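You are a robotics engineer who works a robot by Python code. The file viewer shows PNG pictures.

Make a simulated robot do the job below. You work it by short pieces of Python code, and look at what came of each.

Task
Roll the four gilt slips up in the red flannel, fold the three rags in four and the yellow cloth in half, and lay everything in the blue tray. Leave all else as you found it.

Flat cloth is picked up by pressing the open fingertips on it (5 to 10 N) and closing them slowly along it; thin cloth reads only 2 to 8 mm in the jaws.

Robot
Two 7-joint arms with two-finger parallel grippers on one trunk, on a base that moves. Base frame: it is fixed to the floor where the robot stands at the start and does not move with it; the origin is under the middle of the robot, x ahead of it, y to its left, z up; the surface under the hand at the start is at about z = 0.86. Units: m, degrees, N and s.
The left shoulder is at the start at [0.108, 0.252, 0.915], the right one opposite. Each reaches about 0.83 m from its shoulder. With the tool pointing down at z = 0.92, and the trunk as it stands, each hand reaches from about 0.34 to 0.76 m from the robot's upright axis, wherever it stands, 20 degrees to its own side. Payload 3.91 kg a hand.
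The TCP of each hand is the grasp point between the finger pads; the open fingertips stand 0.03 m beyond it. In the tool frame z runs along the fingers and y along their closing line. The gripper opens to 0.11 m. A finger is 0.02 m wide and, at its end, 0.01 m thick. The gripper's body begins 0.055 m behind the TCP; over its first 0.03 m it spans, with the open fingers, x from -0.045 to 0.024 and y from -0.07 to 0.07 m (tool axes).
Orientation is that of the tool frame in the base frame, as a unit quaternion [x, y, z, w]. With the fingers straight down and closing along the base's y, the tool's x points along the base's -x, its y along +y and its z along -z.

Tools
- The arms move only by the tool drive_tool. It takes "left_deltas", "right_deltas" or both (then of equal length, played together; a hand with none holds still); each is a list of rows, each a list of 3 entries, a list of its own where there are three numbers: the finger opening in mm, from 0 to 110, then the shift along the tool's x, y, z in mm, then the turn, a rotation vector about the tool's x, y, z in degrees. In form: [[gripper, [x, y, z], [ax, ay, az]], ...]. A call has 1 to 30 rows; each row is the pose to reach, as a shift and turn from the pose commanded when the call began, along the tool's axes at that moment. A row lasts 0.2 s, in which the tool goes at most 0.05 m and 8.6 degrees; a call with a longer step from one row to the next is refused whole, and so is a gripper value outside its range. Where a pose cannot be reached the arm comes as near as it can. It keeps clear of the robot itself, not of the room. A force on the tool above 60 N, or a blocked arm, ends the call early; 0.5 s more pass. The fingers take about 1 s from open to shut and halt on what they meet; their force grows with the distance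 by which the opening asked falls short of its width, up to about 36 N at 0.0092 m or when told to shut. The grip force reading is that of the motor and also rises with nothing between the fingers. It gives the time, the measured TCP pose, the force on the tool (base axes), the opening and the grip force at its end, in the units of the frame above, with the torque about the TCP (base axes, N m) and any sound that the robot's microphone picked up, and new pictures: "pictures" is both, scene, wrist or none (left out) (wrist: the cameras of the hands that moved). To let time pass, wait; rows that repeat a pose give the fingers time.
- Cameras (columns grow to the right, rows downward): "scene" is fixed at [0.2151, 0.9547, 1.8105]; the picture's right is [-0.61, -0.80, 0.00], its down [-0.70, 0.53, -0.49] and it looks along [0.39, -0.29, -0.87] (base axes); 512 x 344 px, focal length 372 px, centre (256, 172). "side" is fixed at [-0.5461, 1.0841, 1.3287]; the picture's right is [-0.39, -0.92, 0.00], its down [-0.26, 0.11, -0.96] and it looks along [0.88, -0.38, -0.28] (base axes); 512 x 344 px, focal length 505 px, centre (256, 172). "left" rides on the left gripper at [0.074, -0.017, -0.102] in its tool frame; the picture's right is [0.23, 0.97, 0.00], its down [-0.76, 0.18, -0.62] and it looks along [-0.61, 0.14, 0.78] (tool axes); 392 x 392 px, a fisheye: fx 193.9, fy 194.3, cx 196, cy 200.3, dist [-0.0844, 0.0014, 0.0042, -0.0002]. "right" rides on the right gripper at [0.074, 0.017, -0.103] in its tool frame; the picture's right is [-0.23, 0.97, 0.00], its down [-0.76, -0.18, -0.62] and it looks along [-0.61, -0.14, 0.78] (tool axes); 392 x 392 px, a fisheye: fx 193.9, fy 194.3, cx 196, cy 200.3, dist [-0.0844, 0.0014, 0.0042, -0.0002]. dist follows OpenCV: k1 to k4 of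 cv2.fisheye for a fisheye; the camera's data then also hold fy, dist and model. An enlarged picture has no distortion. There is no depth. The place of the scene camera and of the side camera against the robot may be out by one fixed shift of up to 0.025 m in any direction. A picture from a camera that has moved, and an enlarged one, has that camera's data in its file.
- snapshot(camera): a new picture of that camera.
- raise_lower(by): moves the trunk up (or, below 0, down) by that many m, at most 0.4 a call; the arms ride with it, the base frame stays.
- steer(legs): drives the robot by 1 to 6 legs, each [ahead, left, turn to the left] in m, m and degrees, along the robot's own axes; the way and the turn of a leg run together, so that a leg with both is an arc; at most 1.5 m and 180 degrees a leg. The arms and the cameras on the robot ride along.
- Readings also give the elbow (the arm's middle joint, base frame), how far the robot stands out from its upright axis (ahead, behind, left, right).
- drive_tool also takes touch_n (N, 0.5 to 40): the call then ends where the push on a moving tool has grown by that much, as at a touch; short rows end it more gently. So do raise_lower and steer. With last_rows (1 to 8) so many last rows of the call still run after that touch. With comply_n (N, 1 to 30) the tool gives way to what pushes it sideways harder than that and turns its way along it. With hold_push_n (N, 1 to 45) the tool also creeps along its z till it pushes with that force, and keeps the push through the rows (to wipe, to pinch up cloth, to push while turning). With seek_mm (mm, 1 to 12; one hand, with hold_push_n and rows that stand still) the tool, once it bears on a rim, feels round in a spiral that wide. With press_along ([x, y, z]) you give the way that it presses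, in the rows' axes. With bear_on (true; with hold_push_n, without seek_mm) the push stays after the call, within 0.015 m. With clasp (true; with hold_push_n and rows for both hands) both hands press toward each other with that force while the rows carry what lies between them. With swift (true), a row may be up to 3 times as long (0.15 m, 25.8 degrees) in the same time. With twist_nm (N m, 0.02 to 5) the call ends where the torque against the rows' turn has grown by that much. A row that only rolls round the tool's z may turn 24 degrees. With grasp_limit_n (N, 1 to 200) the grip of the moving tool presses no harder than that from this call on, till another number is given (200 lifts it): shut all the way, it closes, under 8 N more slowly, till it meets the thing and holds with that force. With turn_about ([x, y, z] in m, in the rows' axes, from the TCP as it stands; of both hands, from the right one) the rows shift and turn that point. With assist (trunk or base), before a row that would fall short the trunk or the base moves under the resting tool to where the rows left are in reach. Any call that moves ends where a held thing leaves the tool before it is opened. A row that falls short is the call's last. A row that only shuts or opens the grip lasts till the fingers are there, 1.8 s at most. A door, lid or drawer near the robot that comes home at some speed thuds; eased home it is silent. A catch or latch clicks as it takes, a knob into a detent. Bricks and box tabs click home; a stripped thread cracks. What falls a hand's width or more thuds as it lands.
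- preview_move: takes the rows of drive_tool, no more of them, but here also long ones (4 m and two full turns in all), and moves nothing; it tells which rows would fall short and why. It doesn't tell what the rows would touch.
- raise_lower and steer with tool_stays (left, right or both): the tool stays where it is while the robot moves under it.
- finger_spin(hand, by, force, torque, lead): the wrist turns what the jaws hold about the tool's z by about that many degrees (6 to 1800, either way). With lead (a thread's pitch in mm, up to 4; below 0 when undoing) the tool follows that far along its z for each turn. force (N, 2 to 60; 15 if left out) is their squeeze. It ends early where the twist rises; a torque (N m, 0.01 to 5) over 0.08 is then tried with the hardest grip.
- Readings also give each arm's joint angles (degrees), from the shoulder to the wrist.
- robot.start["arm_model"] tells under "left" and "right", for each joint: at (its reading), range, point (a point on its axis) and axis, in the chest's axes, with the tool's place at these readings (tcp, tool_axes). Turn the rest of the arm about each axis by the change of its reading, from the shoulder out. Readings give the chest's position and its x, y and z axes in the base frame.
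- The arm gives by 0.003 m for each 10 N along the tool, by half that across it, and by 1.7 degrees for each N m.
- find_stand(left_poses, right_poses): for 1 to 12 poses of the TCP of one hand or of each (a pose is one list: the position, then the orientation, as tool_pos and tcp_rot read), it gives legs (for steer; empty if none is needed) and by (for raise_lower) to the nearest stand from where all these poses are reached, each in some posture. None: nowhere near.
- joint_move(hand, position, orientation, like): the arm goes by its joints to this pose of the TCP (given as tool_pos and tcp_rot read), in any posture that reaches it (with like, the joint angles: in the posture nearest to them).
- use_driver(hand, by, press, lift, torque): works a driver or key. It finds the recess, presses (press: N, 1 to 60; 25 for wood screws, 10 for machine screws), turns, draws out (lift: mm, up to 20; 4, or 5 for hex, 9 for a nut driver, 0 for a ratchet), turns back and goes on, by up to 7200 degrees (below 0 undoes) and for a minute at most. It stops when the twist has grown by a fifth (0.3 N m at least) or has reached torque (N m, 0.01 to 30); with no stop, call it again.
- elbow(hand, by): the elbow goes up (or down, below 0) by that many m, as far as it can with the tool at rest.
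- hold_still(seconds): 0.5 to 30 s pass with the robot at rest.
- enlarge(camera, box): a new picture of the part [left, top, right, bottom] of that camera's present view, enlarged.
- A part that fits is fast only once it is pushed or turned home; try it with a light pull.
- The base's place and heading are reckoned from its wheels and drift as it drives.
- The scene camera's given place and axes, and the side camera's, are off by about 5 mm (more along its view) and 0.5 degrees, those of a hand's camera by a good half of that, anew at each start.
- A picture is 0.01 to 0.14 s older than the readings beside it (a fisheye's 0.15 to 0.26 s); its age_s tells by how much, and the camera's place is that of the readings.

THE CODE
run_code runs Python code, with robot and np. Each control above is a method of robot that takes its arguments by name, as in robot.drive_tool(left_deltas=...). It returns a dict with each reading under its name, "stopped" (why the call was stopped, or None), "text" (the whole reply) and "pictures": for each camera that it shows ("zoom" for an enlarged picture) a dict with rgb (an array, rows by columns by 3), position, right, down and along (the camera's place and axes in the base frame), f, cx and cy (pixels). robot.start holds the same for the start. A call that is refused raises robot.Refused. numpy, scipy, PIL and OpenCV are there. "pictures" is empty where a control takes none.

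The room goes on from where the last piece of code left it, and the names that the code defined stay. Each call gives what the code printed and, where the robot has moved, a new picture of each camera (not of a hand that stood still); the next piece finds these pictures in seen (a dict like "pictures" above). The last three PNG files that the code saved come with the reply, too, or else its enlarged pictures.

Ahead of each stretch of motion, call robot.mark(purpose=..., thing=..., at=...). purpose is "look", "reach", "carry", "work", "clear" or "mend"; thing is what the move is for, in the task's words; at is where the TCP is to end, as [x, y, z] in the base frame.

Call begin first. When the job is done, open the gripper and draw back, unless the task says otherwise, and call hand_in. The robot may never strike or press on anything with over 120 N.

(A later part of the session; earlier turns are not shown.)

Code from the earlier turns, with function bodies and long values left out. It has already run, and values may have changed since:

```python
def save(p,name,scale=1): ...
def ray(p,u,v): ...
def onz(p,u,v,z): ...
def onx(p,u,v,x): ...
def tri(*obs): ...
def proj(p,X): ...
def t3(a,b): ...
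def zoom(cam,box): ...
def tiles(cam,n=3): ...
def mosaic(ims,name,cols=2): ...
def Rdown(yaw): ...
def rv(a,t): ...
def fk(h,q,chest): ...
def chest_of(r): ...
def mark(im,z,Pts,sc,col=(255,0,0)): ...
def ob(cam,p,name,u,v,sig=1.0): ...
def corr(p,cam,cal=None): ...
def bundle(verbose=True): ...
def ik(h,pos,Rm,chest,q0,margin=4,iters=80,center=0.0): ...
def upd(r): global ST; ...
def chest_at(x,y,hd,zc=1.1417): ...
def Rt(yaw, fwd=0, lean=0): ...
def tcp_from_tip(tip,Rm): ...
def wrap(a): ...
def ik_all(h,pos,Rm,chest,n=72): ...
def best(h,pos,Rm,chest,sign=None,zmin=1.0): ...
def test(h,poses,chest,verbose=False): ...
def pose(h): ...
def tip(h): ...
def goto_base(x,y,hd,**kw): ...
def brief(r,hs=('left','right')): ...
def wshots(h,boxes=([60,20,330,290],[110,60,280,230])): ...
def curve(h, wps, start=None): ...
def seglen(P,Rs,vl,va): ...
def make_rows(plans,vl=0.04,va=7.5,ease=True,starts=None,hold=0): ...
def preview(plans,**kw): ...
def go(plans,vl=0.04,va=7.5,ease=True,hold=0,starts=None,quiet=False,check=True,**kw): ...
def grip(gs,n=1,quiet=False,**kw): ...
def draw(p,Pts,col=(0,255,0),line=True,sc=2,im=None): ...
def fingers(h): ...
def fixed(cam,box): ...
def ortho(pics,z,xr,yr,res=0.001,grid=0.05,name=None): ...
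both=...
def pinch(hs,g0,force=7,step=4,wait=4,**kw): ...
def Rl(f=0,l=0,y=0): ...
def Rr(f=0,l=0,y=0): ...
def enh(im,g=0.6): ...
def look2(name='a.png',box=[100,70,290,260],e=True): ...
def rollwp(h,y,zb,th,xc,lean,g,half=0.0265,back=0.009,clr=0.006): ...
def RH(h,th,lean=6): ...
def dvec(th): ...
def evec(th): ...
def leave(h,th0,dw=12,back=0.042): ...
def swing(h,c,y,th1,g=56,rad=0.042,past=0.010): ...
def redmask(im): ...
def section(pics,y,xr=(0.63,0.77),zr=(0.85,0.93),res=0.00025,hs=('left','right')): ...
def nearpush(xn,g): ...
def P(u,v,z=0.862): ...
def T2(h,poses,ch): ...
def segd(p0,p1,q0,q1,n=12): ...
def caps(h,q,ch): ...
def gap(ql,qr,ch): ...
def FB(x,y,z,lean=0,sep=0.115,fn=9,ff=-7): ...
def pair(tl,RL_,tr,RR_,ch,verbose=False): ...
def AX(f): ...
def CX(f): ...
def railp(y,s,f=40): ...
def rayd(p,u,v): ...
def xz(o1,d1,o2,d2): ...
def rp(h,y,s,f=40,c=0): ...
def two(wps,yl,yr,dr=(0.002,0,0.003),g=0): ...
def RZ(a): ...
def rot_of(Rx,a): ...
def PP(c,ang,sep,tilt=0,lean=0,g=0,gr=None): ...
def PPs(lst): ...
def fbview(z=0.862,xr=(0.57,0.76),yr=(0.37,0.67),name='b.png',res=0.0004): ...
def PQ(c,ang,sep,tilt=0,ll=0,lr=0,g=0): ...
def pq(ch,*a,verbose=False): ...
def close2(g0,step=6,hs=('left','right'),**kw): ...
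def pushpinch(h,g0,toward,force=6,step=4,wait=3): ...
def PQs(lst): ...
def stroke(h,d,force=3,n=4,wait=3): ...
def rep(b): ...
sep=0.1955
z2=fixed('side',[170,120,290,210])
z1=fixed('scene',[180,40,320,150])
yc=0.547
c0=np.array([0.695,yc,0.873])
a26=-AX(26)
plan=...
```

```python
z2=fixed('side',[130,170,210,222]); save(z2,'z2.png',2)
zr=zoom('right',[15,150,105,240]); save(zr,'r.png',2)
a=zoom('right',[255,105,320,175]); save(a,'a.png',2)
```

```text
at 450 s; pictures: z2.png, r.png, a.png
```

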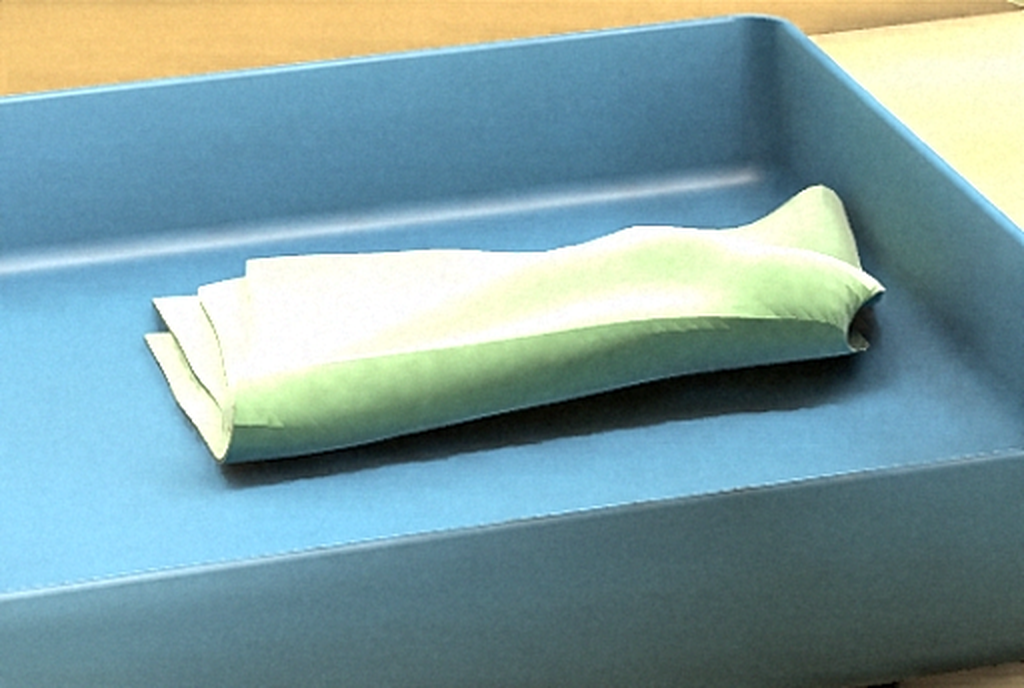

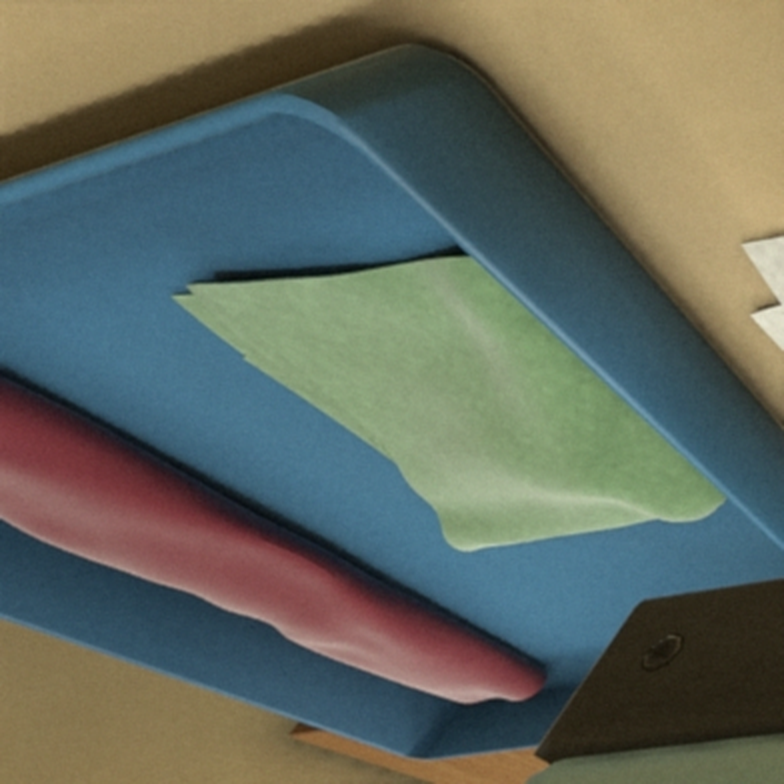

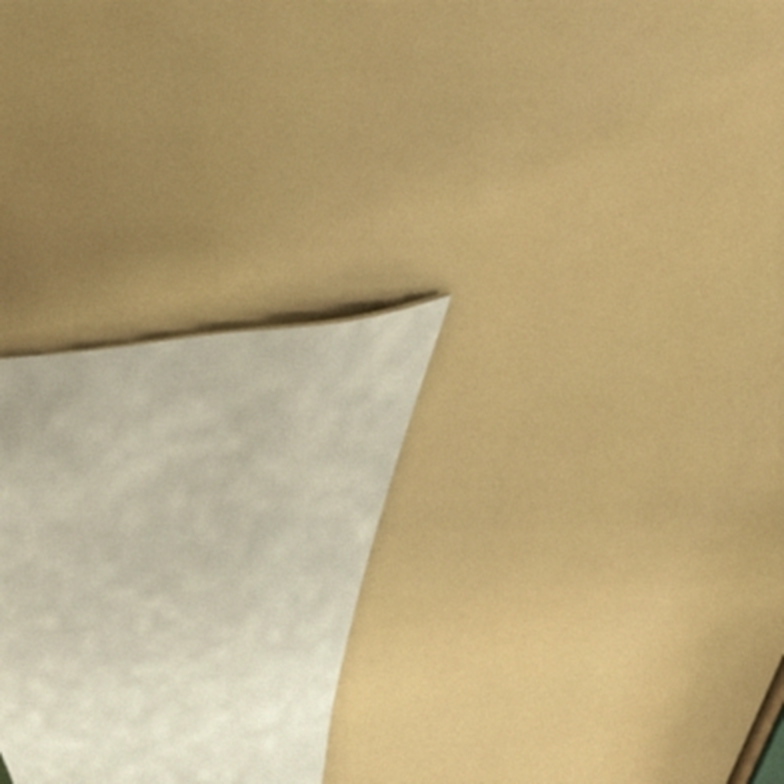

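```python
robot.mark(purpose='mend',thing='green rag',at=[0.742,0.846,0.899])
r=go({'left':[(np.array([0.685,0.62,0.955]),Rt(-15,3,0),44),(np.array([0.72,0.78,0.945]),Rt(-68,-3,0),34),(np.array([0.737,0.846,0.915]),Rl(-8,0),30),(np.array([0.737,0.846,0.895]),Rl(-8,0),30)]},vl=0.03,va=7.5,pictures='none')
a=zoom('left',[110,70,290,250]); save(a,'a.png',2)
ortho([a],0.866,(0.70,0.88),(0.78,0.90),0.00025,0.01,'o.png')
z2=fixed('side',[130,170,210,222]); save(z2,'z2.png',2)
```

```text
left tip [0.7372 0.8465 0.8946] w 30.3 gf 0.0 F [0.0, 0.1, 0.7] q [107  23 -98  74  94 -87 -54] elb [0.51 1.   1.17]
  | left joints allow a turn about the tool's z of: [110.0, -240.0]
at 453 s; pictures: scene, left, side, a.png, o.png, z2.png
```

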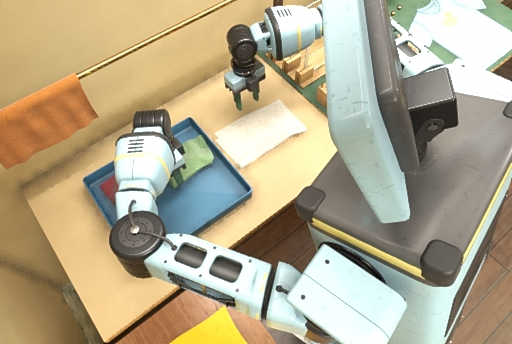

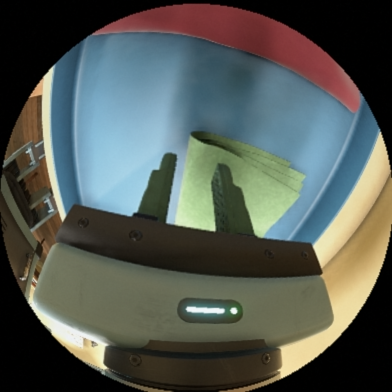

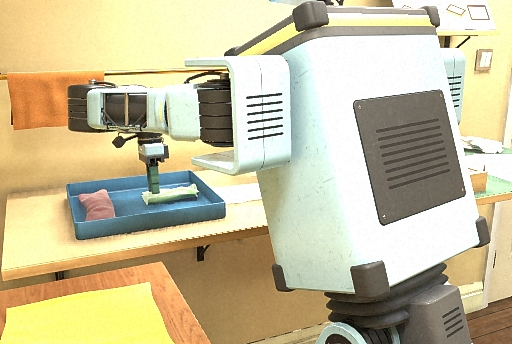

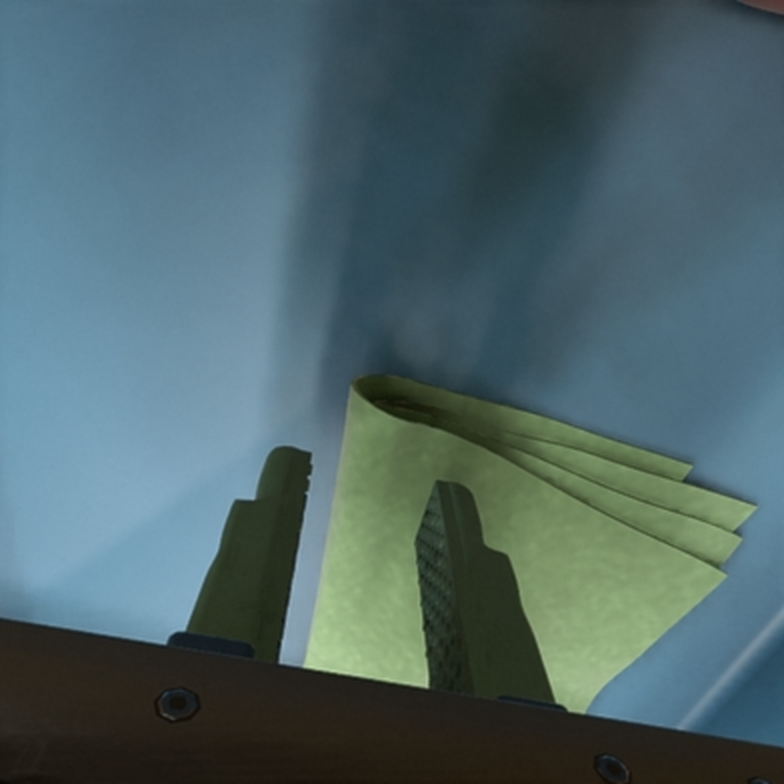

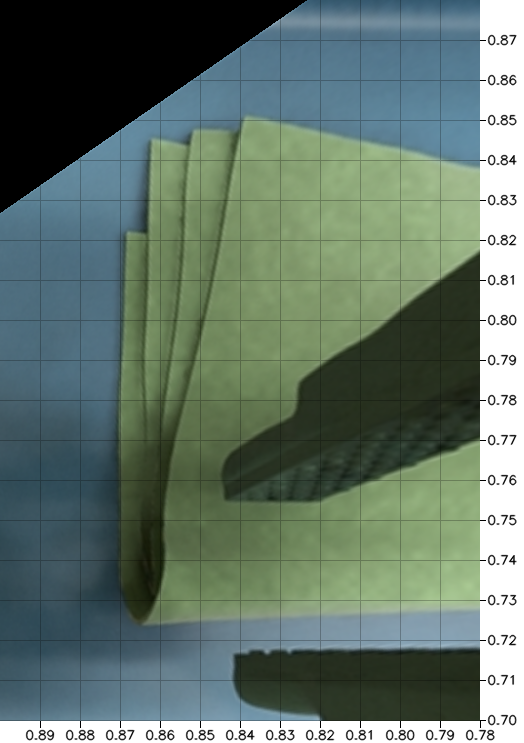

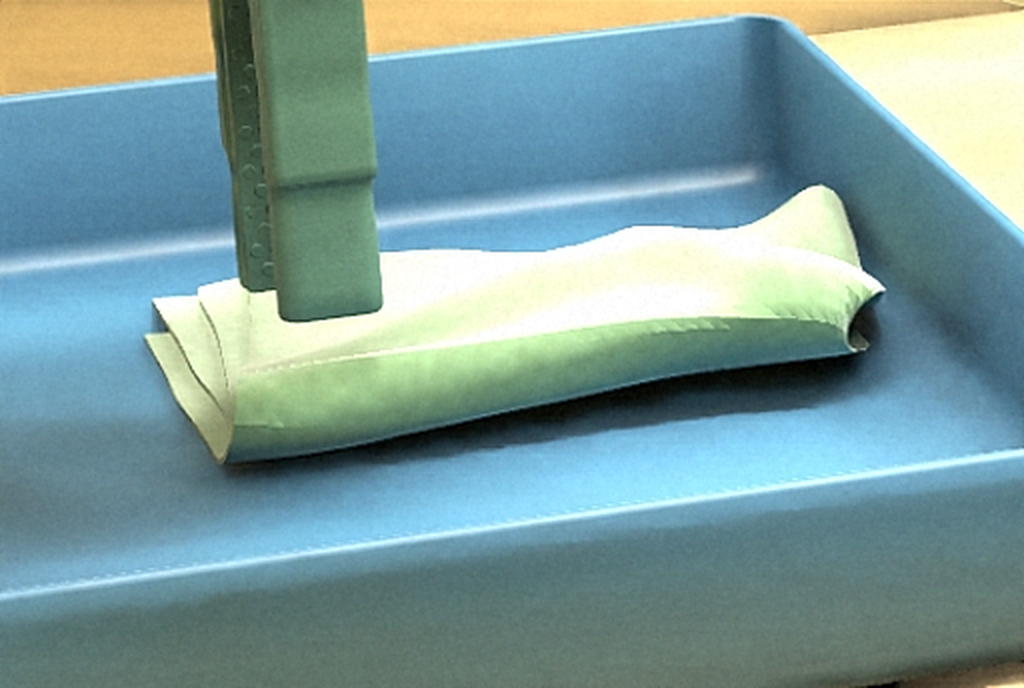

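```python
r=go({'left':[(np.array([0.7355,0.848,0.869]),Rl(-8,0),30)]},vl=0.009,pictures='none')
r=go({'left':[(np.array([0.7285,0.848,0.8675]),Rl(-8,0),0)]},vl=0.0012,ease=False,pictures='none')
a=zoom('left',[110,70,310,250]); save(a,'a.png',2)
ortho([a],0.866,(0.70,0.88),(0.78,0.90),0.00025,0.01,'o.png')
z2=fixed('side',[130,170,210,222]); save(z2,'z2.png',2)
```

```text
left tip [0.7349 0.8481 0.8693] w 30.3 gf 0.1 F [-0.4, 0.0, 0.6] q [105  23 -98  74  92 -85 -54] elb [0.5  1.   1.15]
  | left joints allow a turn about the tool's z of: [110.0, -230.0]
left tip [0.7288 0.8472 0.8678] w 2.2 gf 36.4 F [0.2, 0.2, 2.4] q [104  24 -98  75  92 -84 -53] elb [0.5  1.   1.15]
  | left joints allow a turn about the tool's z of: [110.0, -220.0]
at 456 s; pictures: scene, left, side, a.png, o.png, z2.png
```

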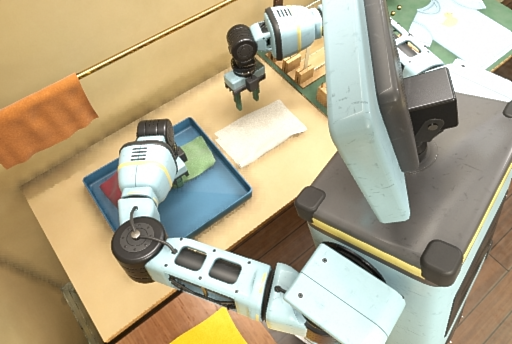

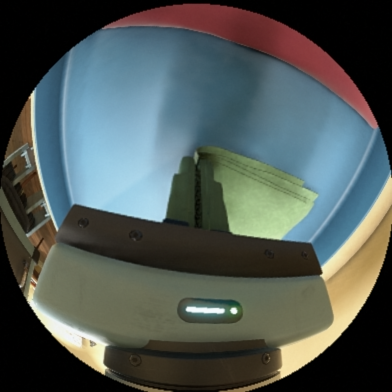

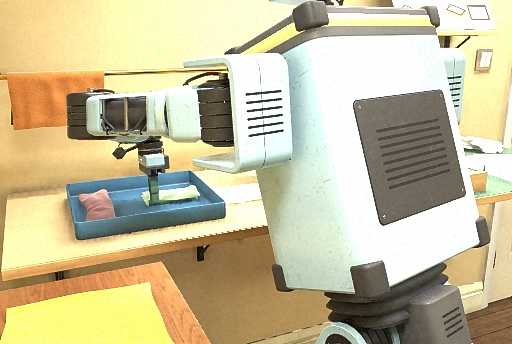

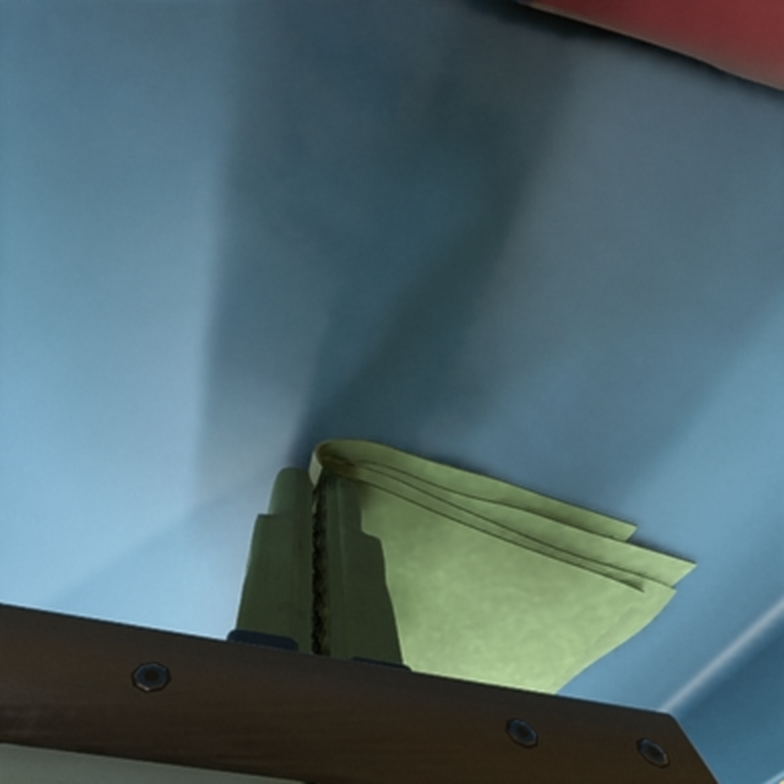

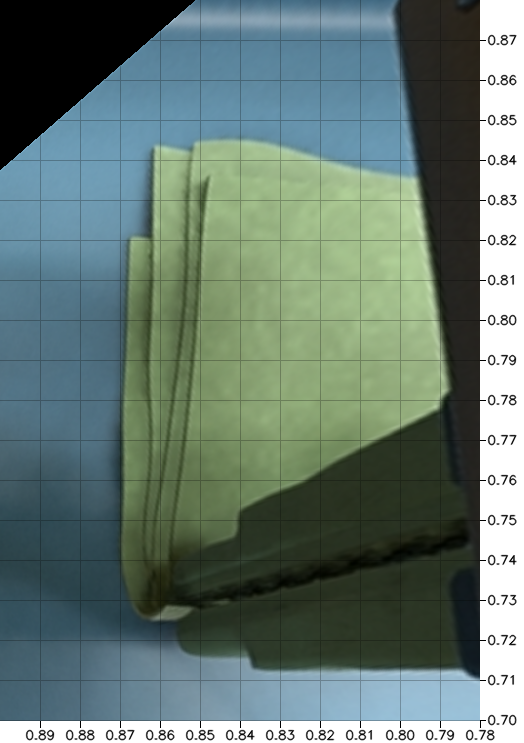

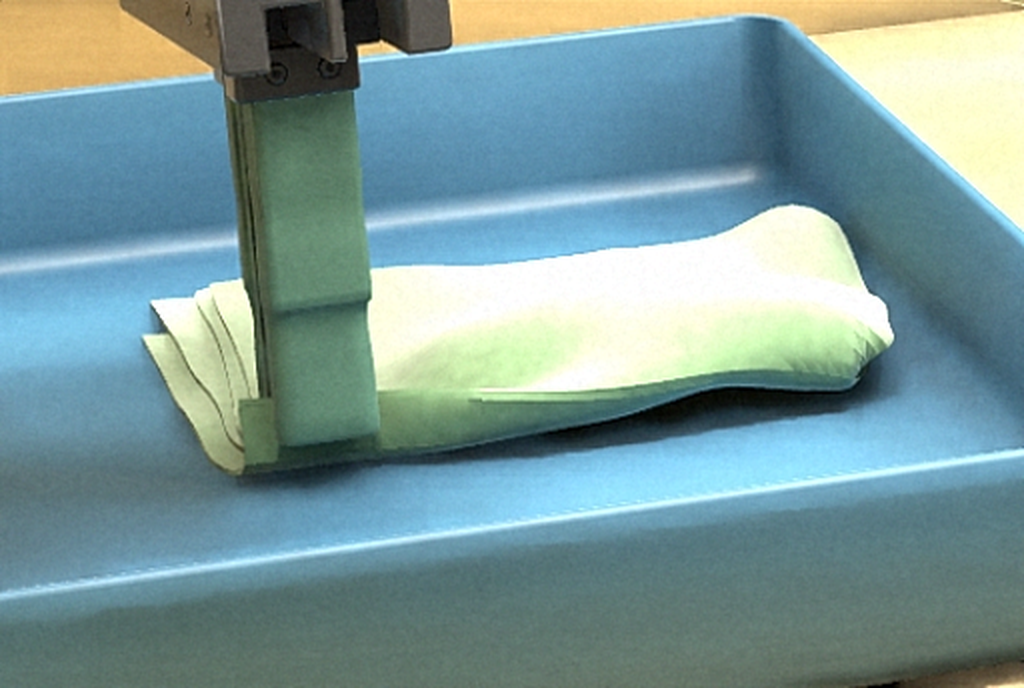

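```python
c0=np.array([0.7225,0.8475,0.8715])
r=go({'left':[(np.array([0.7265,0.8475,0.869]),Rl(12,0),0),(c0,Rl(34,0),0)]},vl=0.004,va=7,pictures='none',quiet=True)
robot.mark(purpose='reach',thing='white rag',at=[0.674,0.555,0.89])
a34=-AX(34)
r=go({'left':[(c0+[0.001,0,0.002],Rl(34,0),14),(c0+a34*0.012+[0.001,0,0.002],Rl(34,0),20),(c0+a34*0.035+[0,0,0.003],Rl(30,0),22),(np.array([0.715,0.83,0.94]),Rt(-80,14,0),30)]},vl=0.01,va=6,pictures='none')
a=zoom('left',[120,70,310,250]); save(a,'a.png',2)
ortho([a],0.866,(0.69,0.88),(0.70,0.90),0.0003,0.01,'o.png')
z2=fixed('side',[130,170,210,222]); save(z2,'z2.png',2)
```

```text
left tip [0.7149 0.8291 0.94  ] w 29.2 gf 0.1 F [0.3, 0.0, 0.9] q [110  36 -96 105  76 -76 -24] elb [0.46 1.06 1.18]
  | left joints allow a turn about the tool's z of: [150.0, -200.0]
at 461 s; pictures: scene, left, side, a.png, o.png, z2.png
```

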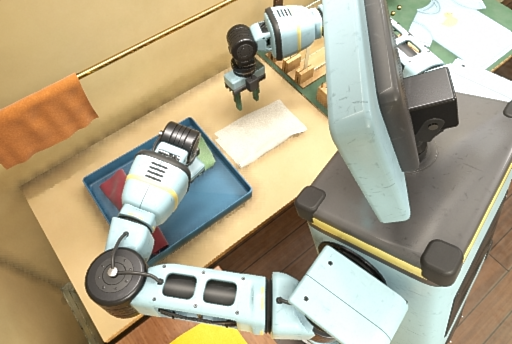

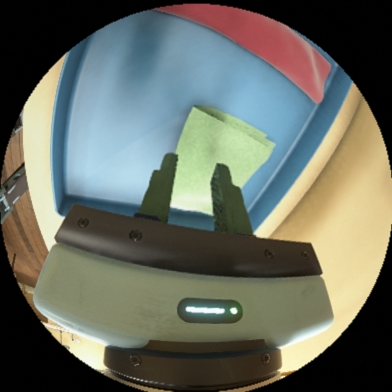

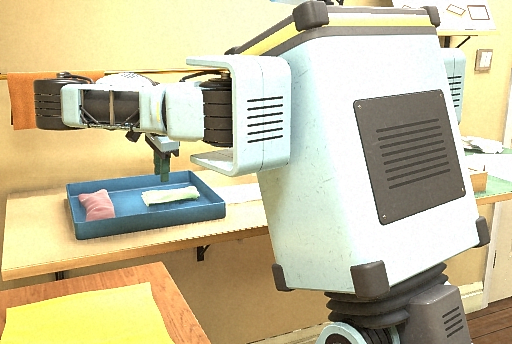

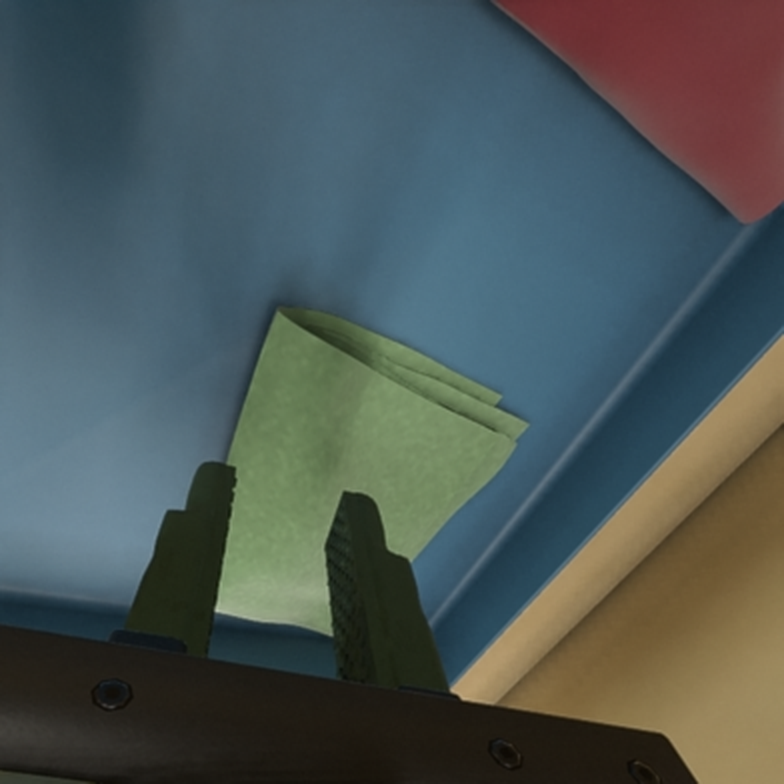

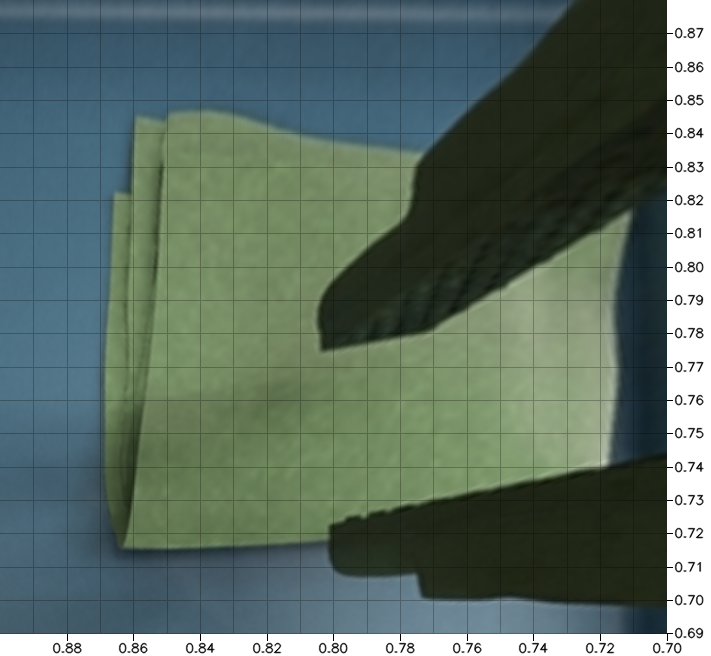

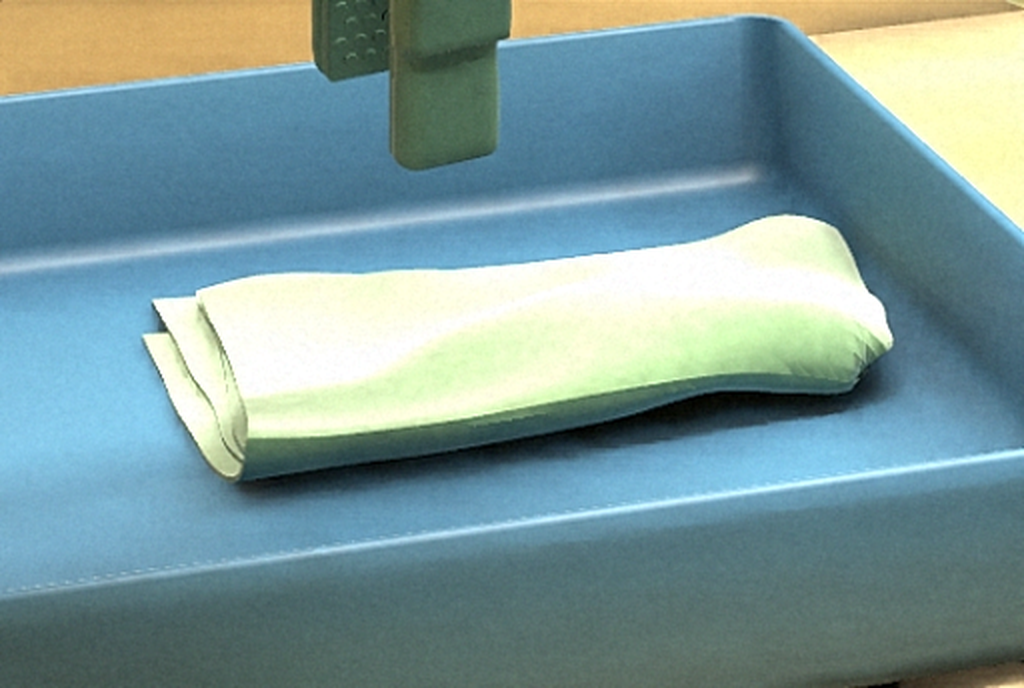

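```python
robot.mark(purpose='work',thing='white rag',at=[0.682,0.652,0.892])
r=go({'left':[(np.array([0.70,0.75,0.95]),Rt(-88,5,0),30),(np.array([0.682,0.66,0.93]),Rl(-4,0),30),(np.array([0.680,0.652,0.885]),Rl(-5,0),30)]},vl=0.025,va=7,pictures='none')
a=zoom('left',[120,70,310,250]); save(a,'a.png',2)
ortho([a],0.861,(0.64,0.85),(0.58,0.71),0.0003,0.01,'o.png')
```

```text
left tip [0.6809 0.652  0.8844] w 29.2 gf 0.1 F [-0.1, -0.1, 0.5] q [104   7 -97  86  88 -84 -25] elb [0.54 0.92 1.15]
  | left joints allow a turn about the tool's z of: [140.0, -200.0]
at 463 s; pictures: scene, left, side, a.png, o.png
```

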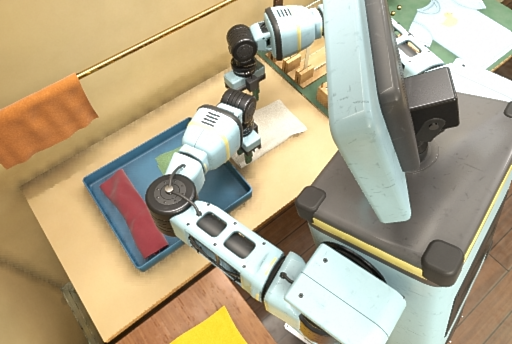

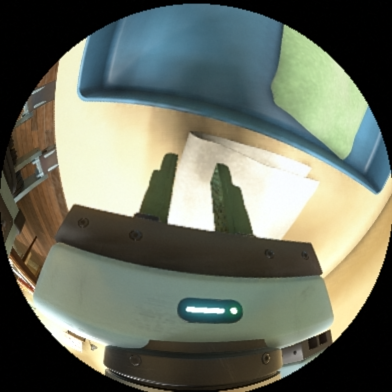

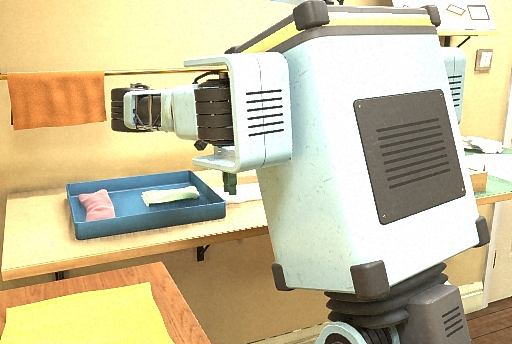

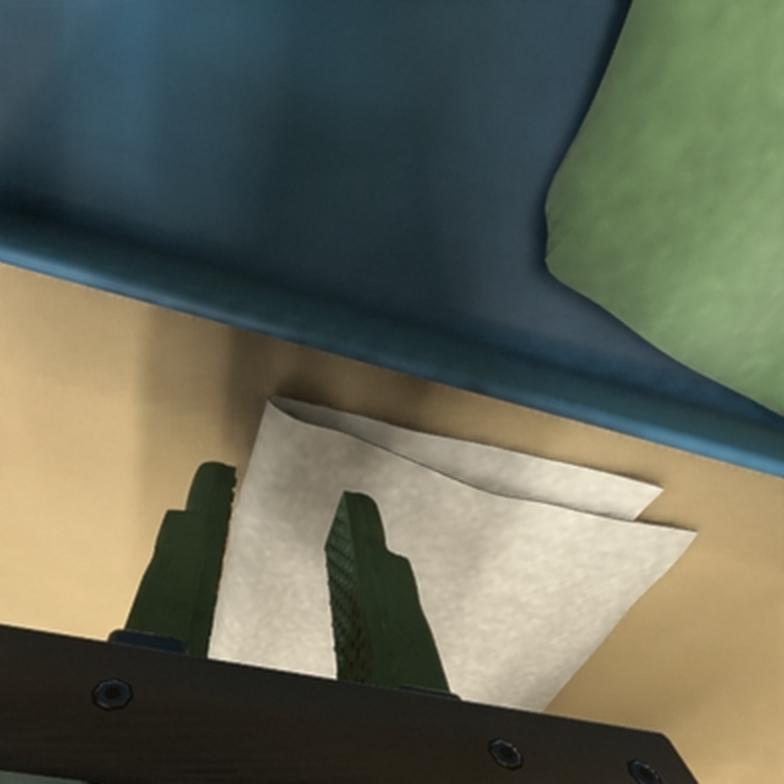

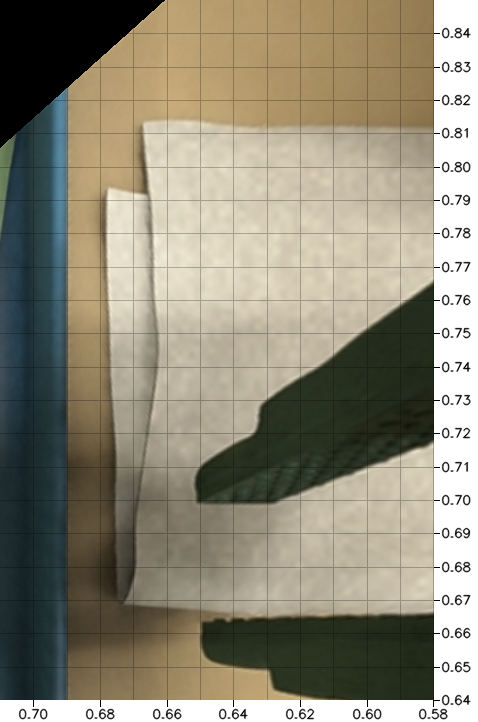

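```python
z2=fixed('side',[195,168,275,222]); save(z2,'z2.png',2)
z1=fixed('scene',[205,110,285,175]); save(z1,'z1.png',2)
```

```text
at 463 s; pictures: z2.png, z1.png
```

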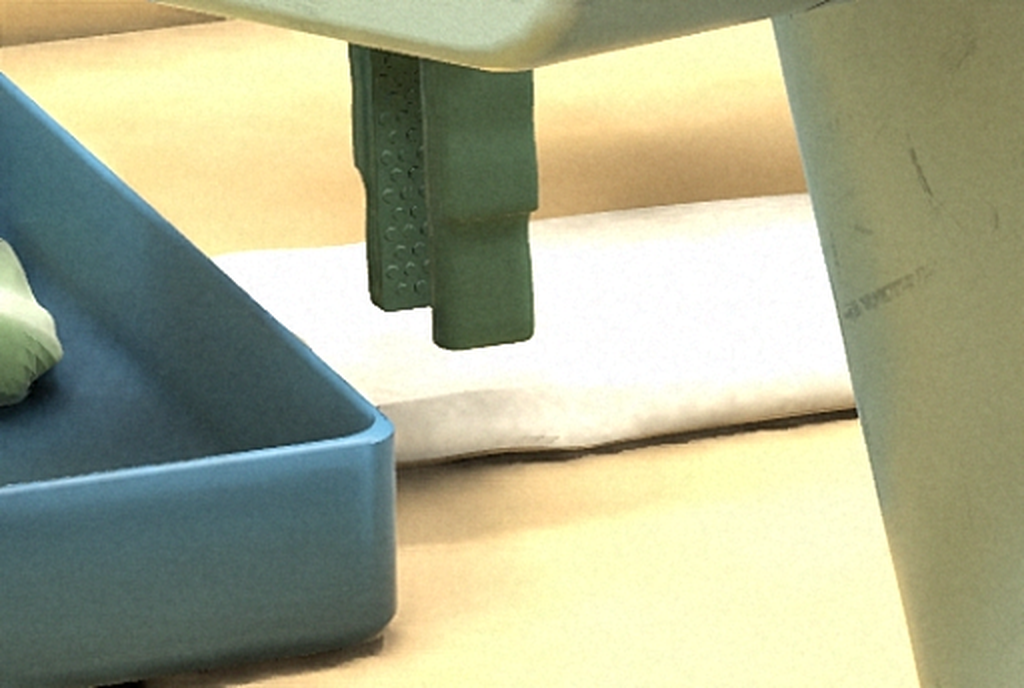

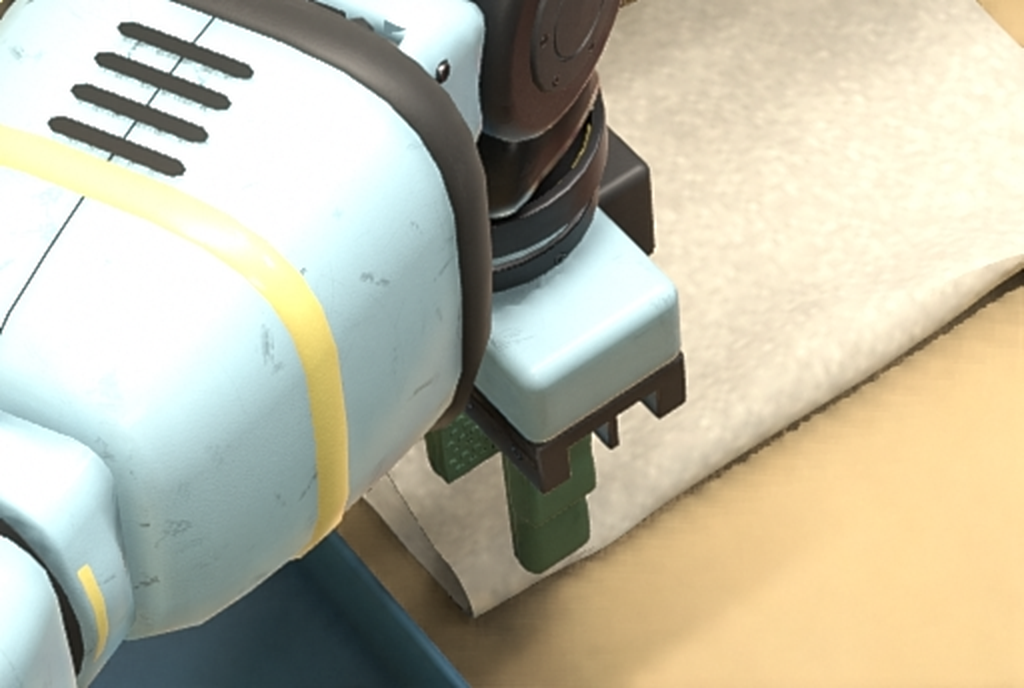

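```python
r=go({'left':[(np.array([0.681,0.653,0.860]),Rl(2,0),30)]},vl=0.009,pictures='none')
r=go({'left':[(np.array([0.671,0.653,0.860]),Rl(2,0),0)]},vl=0.0016,ease=False,pictures='none')
a=zoom('left',[120,70,330,250]); save(a,'a.png',2)
ortho([a],0.861,(0.64,0.85),(0.58,0.71),0.0003,0.01,'o.png')
```

```text
left tip [0.6813 0.6534 0.8601] w 29.2 gf 0.0 F [0.1, 0.0, 0.7] q [ 103    8 -100   91   80  -79  -20] elb [0.54 0.92 1.14]
  | left joints allow a turn about the tool's z of: [150.0, -210.0]
left tip [0.6709 0.6534 0.8602] w 2.6 gf 7.7 F [0.1, 0.1, 0.9] q [ 104    9 -101   94   80  -78  -18] elb [0.54 0.93 1.14]
  | left joints allow a turn about the tool's z of: [150.0, -210.0]
at 466 s; pictures: scene, left, side, a.png, o.png
```

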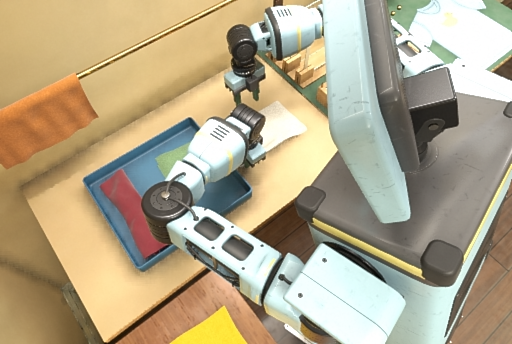

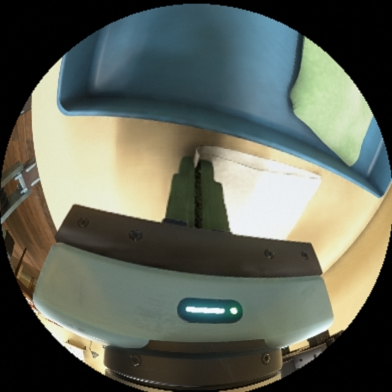

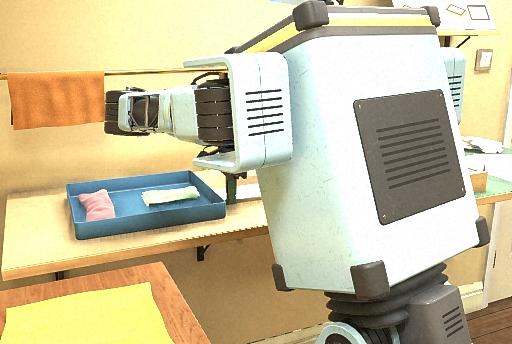

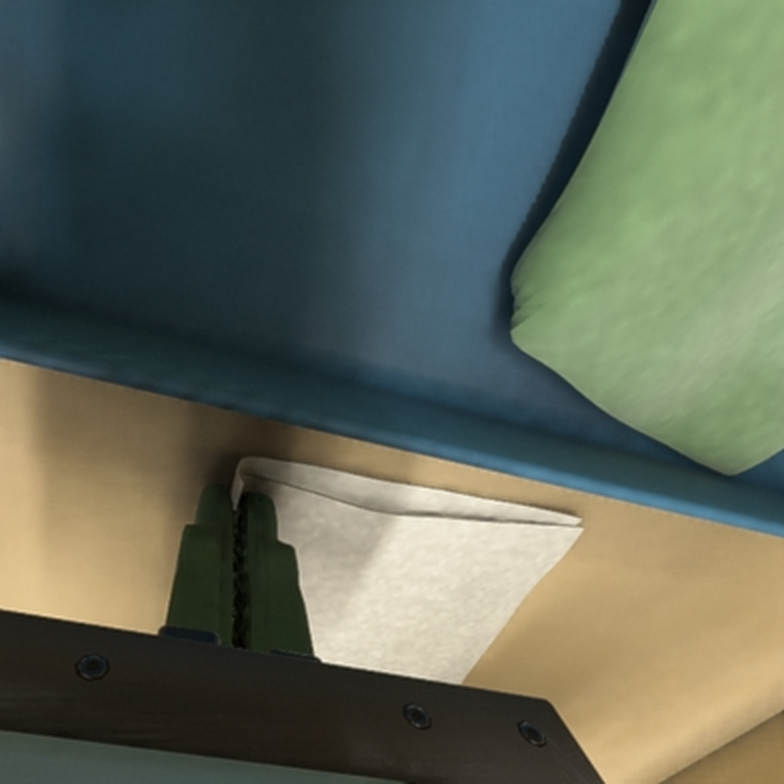

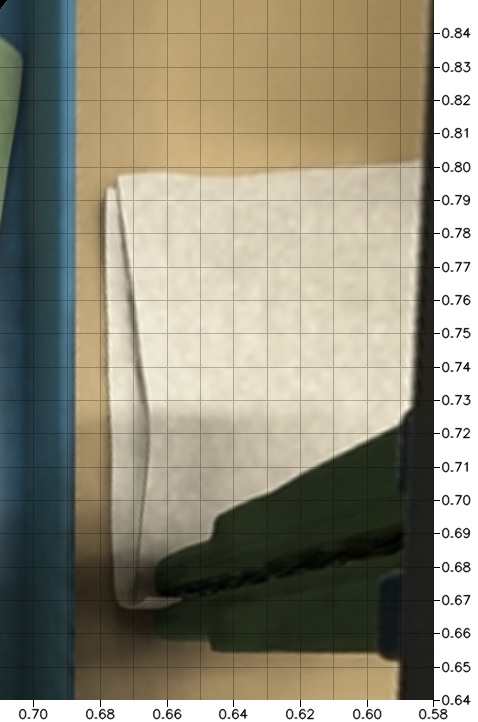

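```python
c0=np.array([0.6675,0.6534,0.865])
r=go({'left':[(np.array([0.6695,0.6534,0.862]),Rl(15,0),0),(c0,Rl(28,0),0)]},vl=0.004,va=7,pictures='none',quiet=True)
robot.mark(purpose='reach',thing='white rag',at=[0.668,0.553,0.89])
a28=-AX(28)
RLn=rot_of(Rl(0,4),90); RRf=rot_of(Rr(0,-6),90)
r=go({'left':[(c0+[0.001,0,0.002],Rl(28,0),12),(c0+a28*0.012+[0.001,0,0.002],Rl(28,0),18),(c0+a28*0.035+[0,0,0.002],Rl(24,0),22),(np.array([0.66,0.60,0.915]),Rt(-45,8,-2),44),(np.array([0.666,0.553,0.905]),RLn,54)]},vl=0.014,va=7.5,pictures='none')
pl,pr=fbview(0.860,(0.64,0.83),(0.40,0.70))
```

```text
left tip [0.6663 0.5537 0.905 ] w 53.6 gf 0.1 F [0.1, -0.2, 0.9] q [ 98  -5 -88  87  73 -92  76] elb [0.55 0.85 1.12]
  | left joints allow a turn about the tool's z of: [250.0, -110.0]
at 471 s; pictures: scene, left, side, b.png
```

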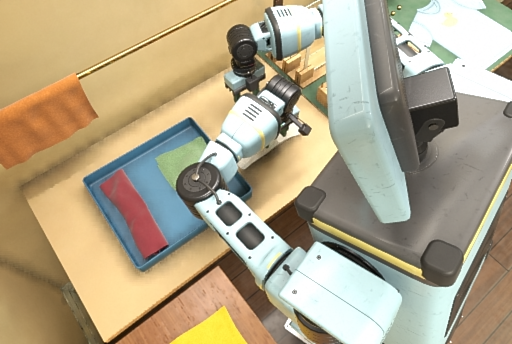

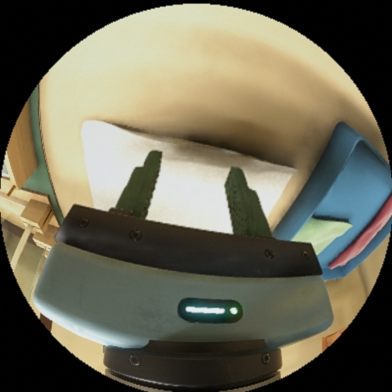

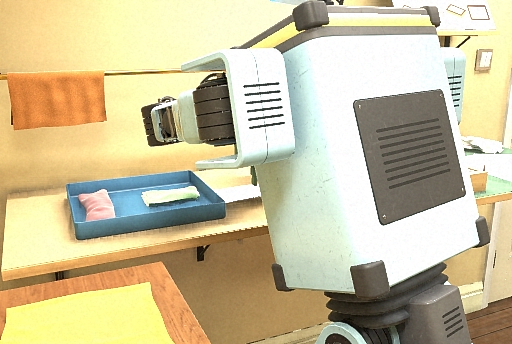

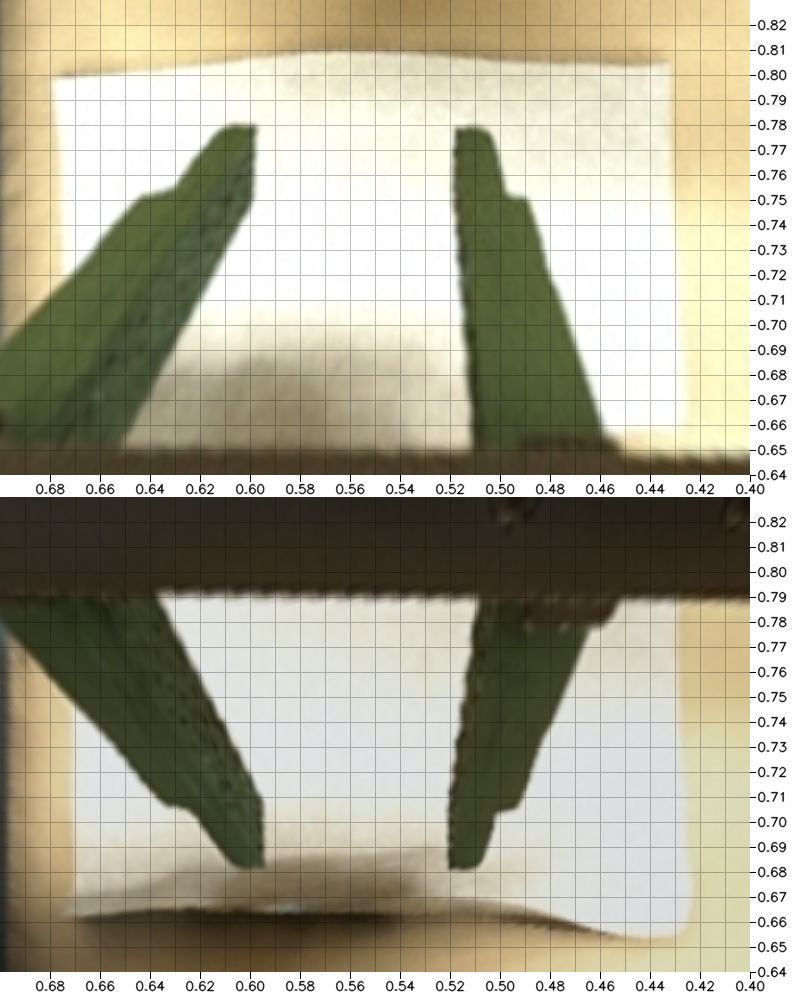

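```python
r=go({'left':[(np.array([0.6635,0.554,0.872]),RLn,54),(np.array([0.6635,0.554,0.8555]),RLn,54)],'right':[(np.array([0.785,0.558,0.885]),RRf,54),(np.array([0.785,0.558,0.860]),RRf,54)]},vl=0.009,pictures='none',hold=1)
r=pinch(['left','right'],54,force=11,step=4,wait=5)
look2('a.png',[100,90,290,260],False)
pl,pr=fbview(0.860,(0.64,0.83),(0.40,0.70))
```

```text
left tip [0.6624 0.5535 0.8579] w 53.6 gf 0.1 F [-0.5, -2.0, 9.2] q [ 93  -5 -91  85  68 -88  76] elb [0.54 0.84 1.09]
right tip [0.7851 0.5584 0.8632] w 52.9 gf 0.1 F [0.7, 0.4, 5.5] q [ 103   28  -98   84   90  -80 -110] elb [0.68 0.28 1.15]
  | left joints allow a turn about the tool's z of: [250.0, -120.0]
  | right joints allow a turn about the tool's z of: [280.0, -60.0]
left tip [0.6638 0.5547 0.8578] w 3.3 gf 35.9 F [1.7, 1.5, 13.0] q [ 93  -5 -91  85  68 -89  76] elb [0.54 0.84 1.09]
right tip [0.785  0.5589 0.8633] w 7.0 gf 4.8 F [-0.1, 1.5, 10.2] q [ 103   29  -97   84   90  -80 -110] elb [0.68 0.28 1.14]
  | left joints allow a turn about the tool's z of: [250.0, -120.0]
  | right joints allow a turn about the tool's z of: [280.0, -60.0]
at 490 s; pictures: scene, right, left, side, a.png, b.png
```

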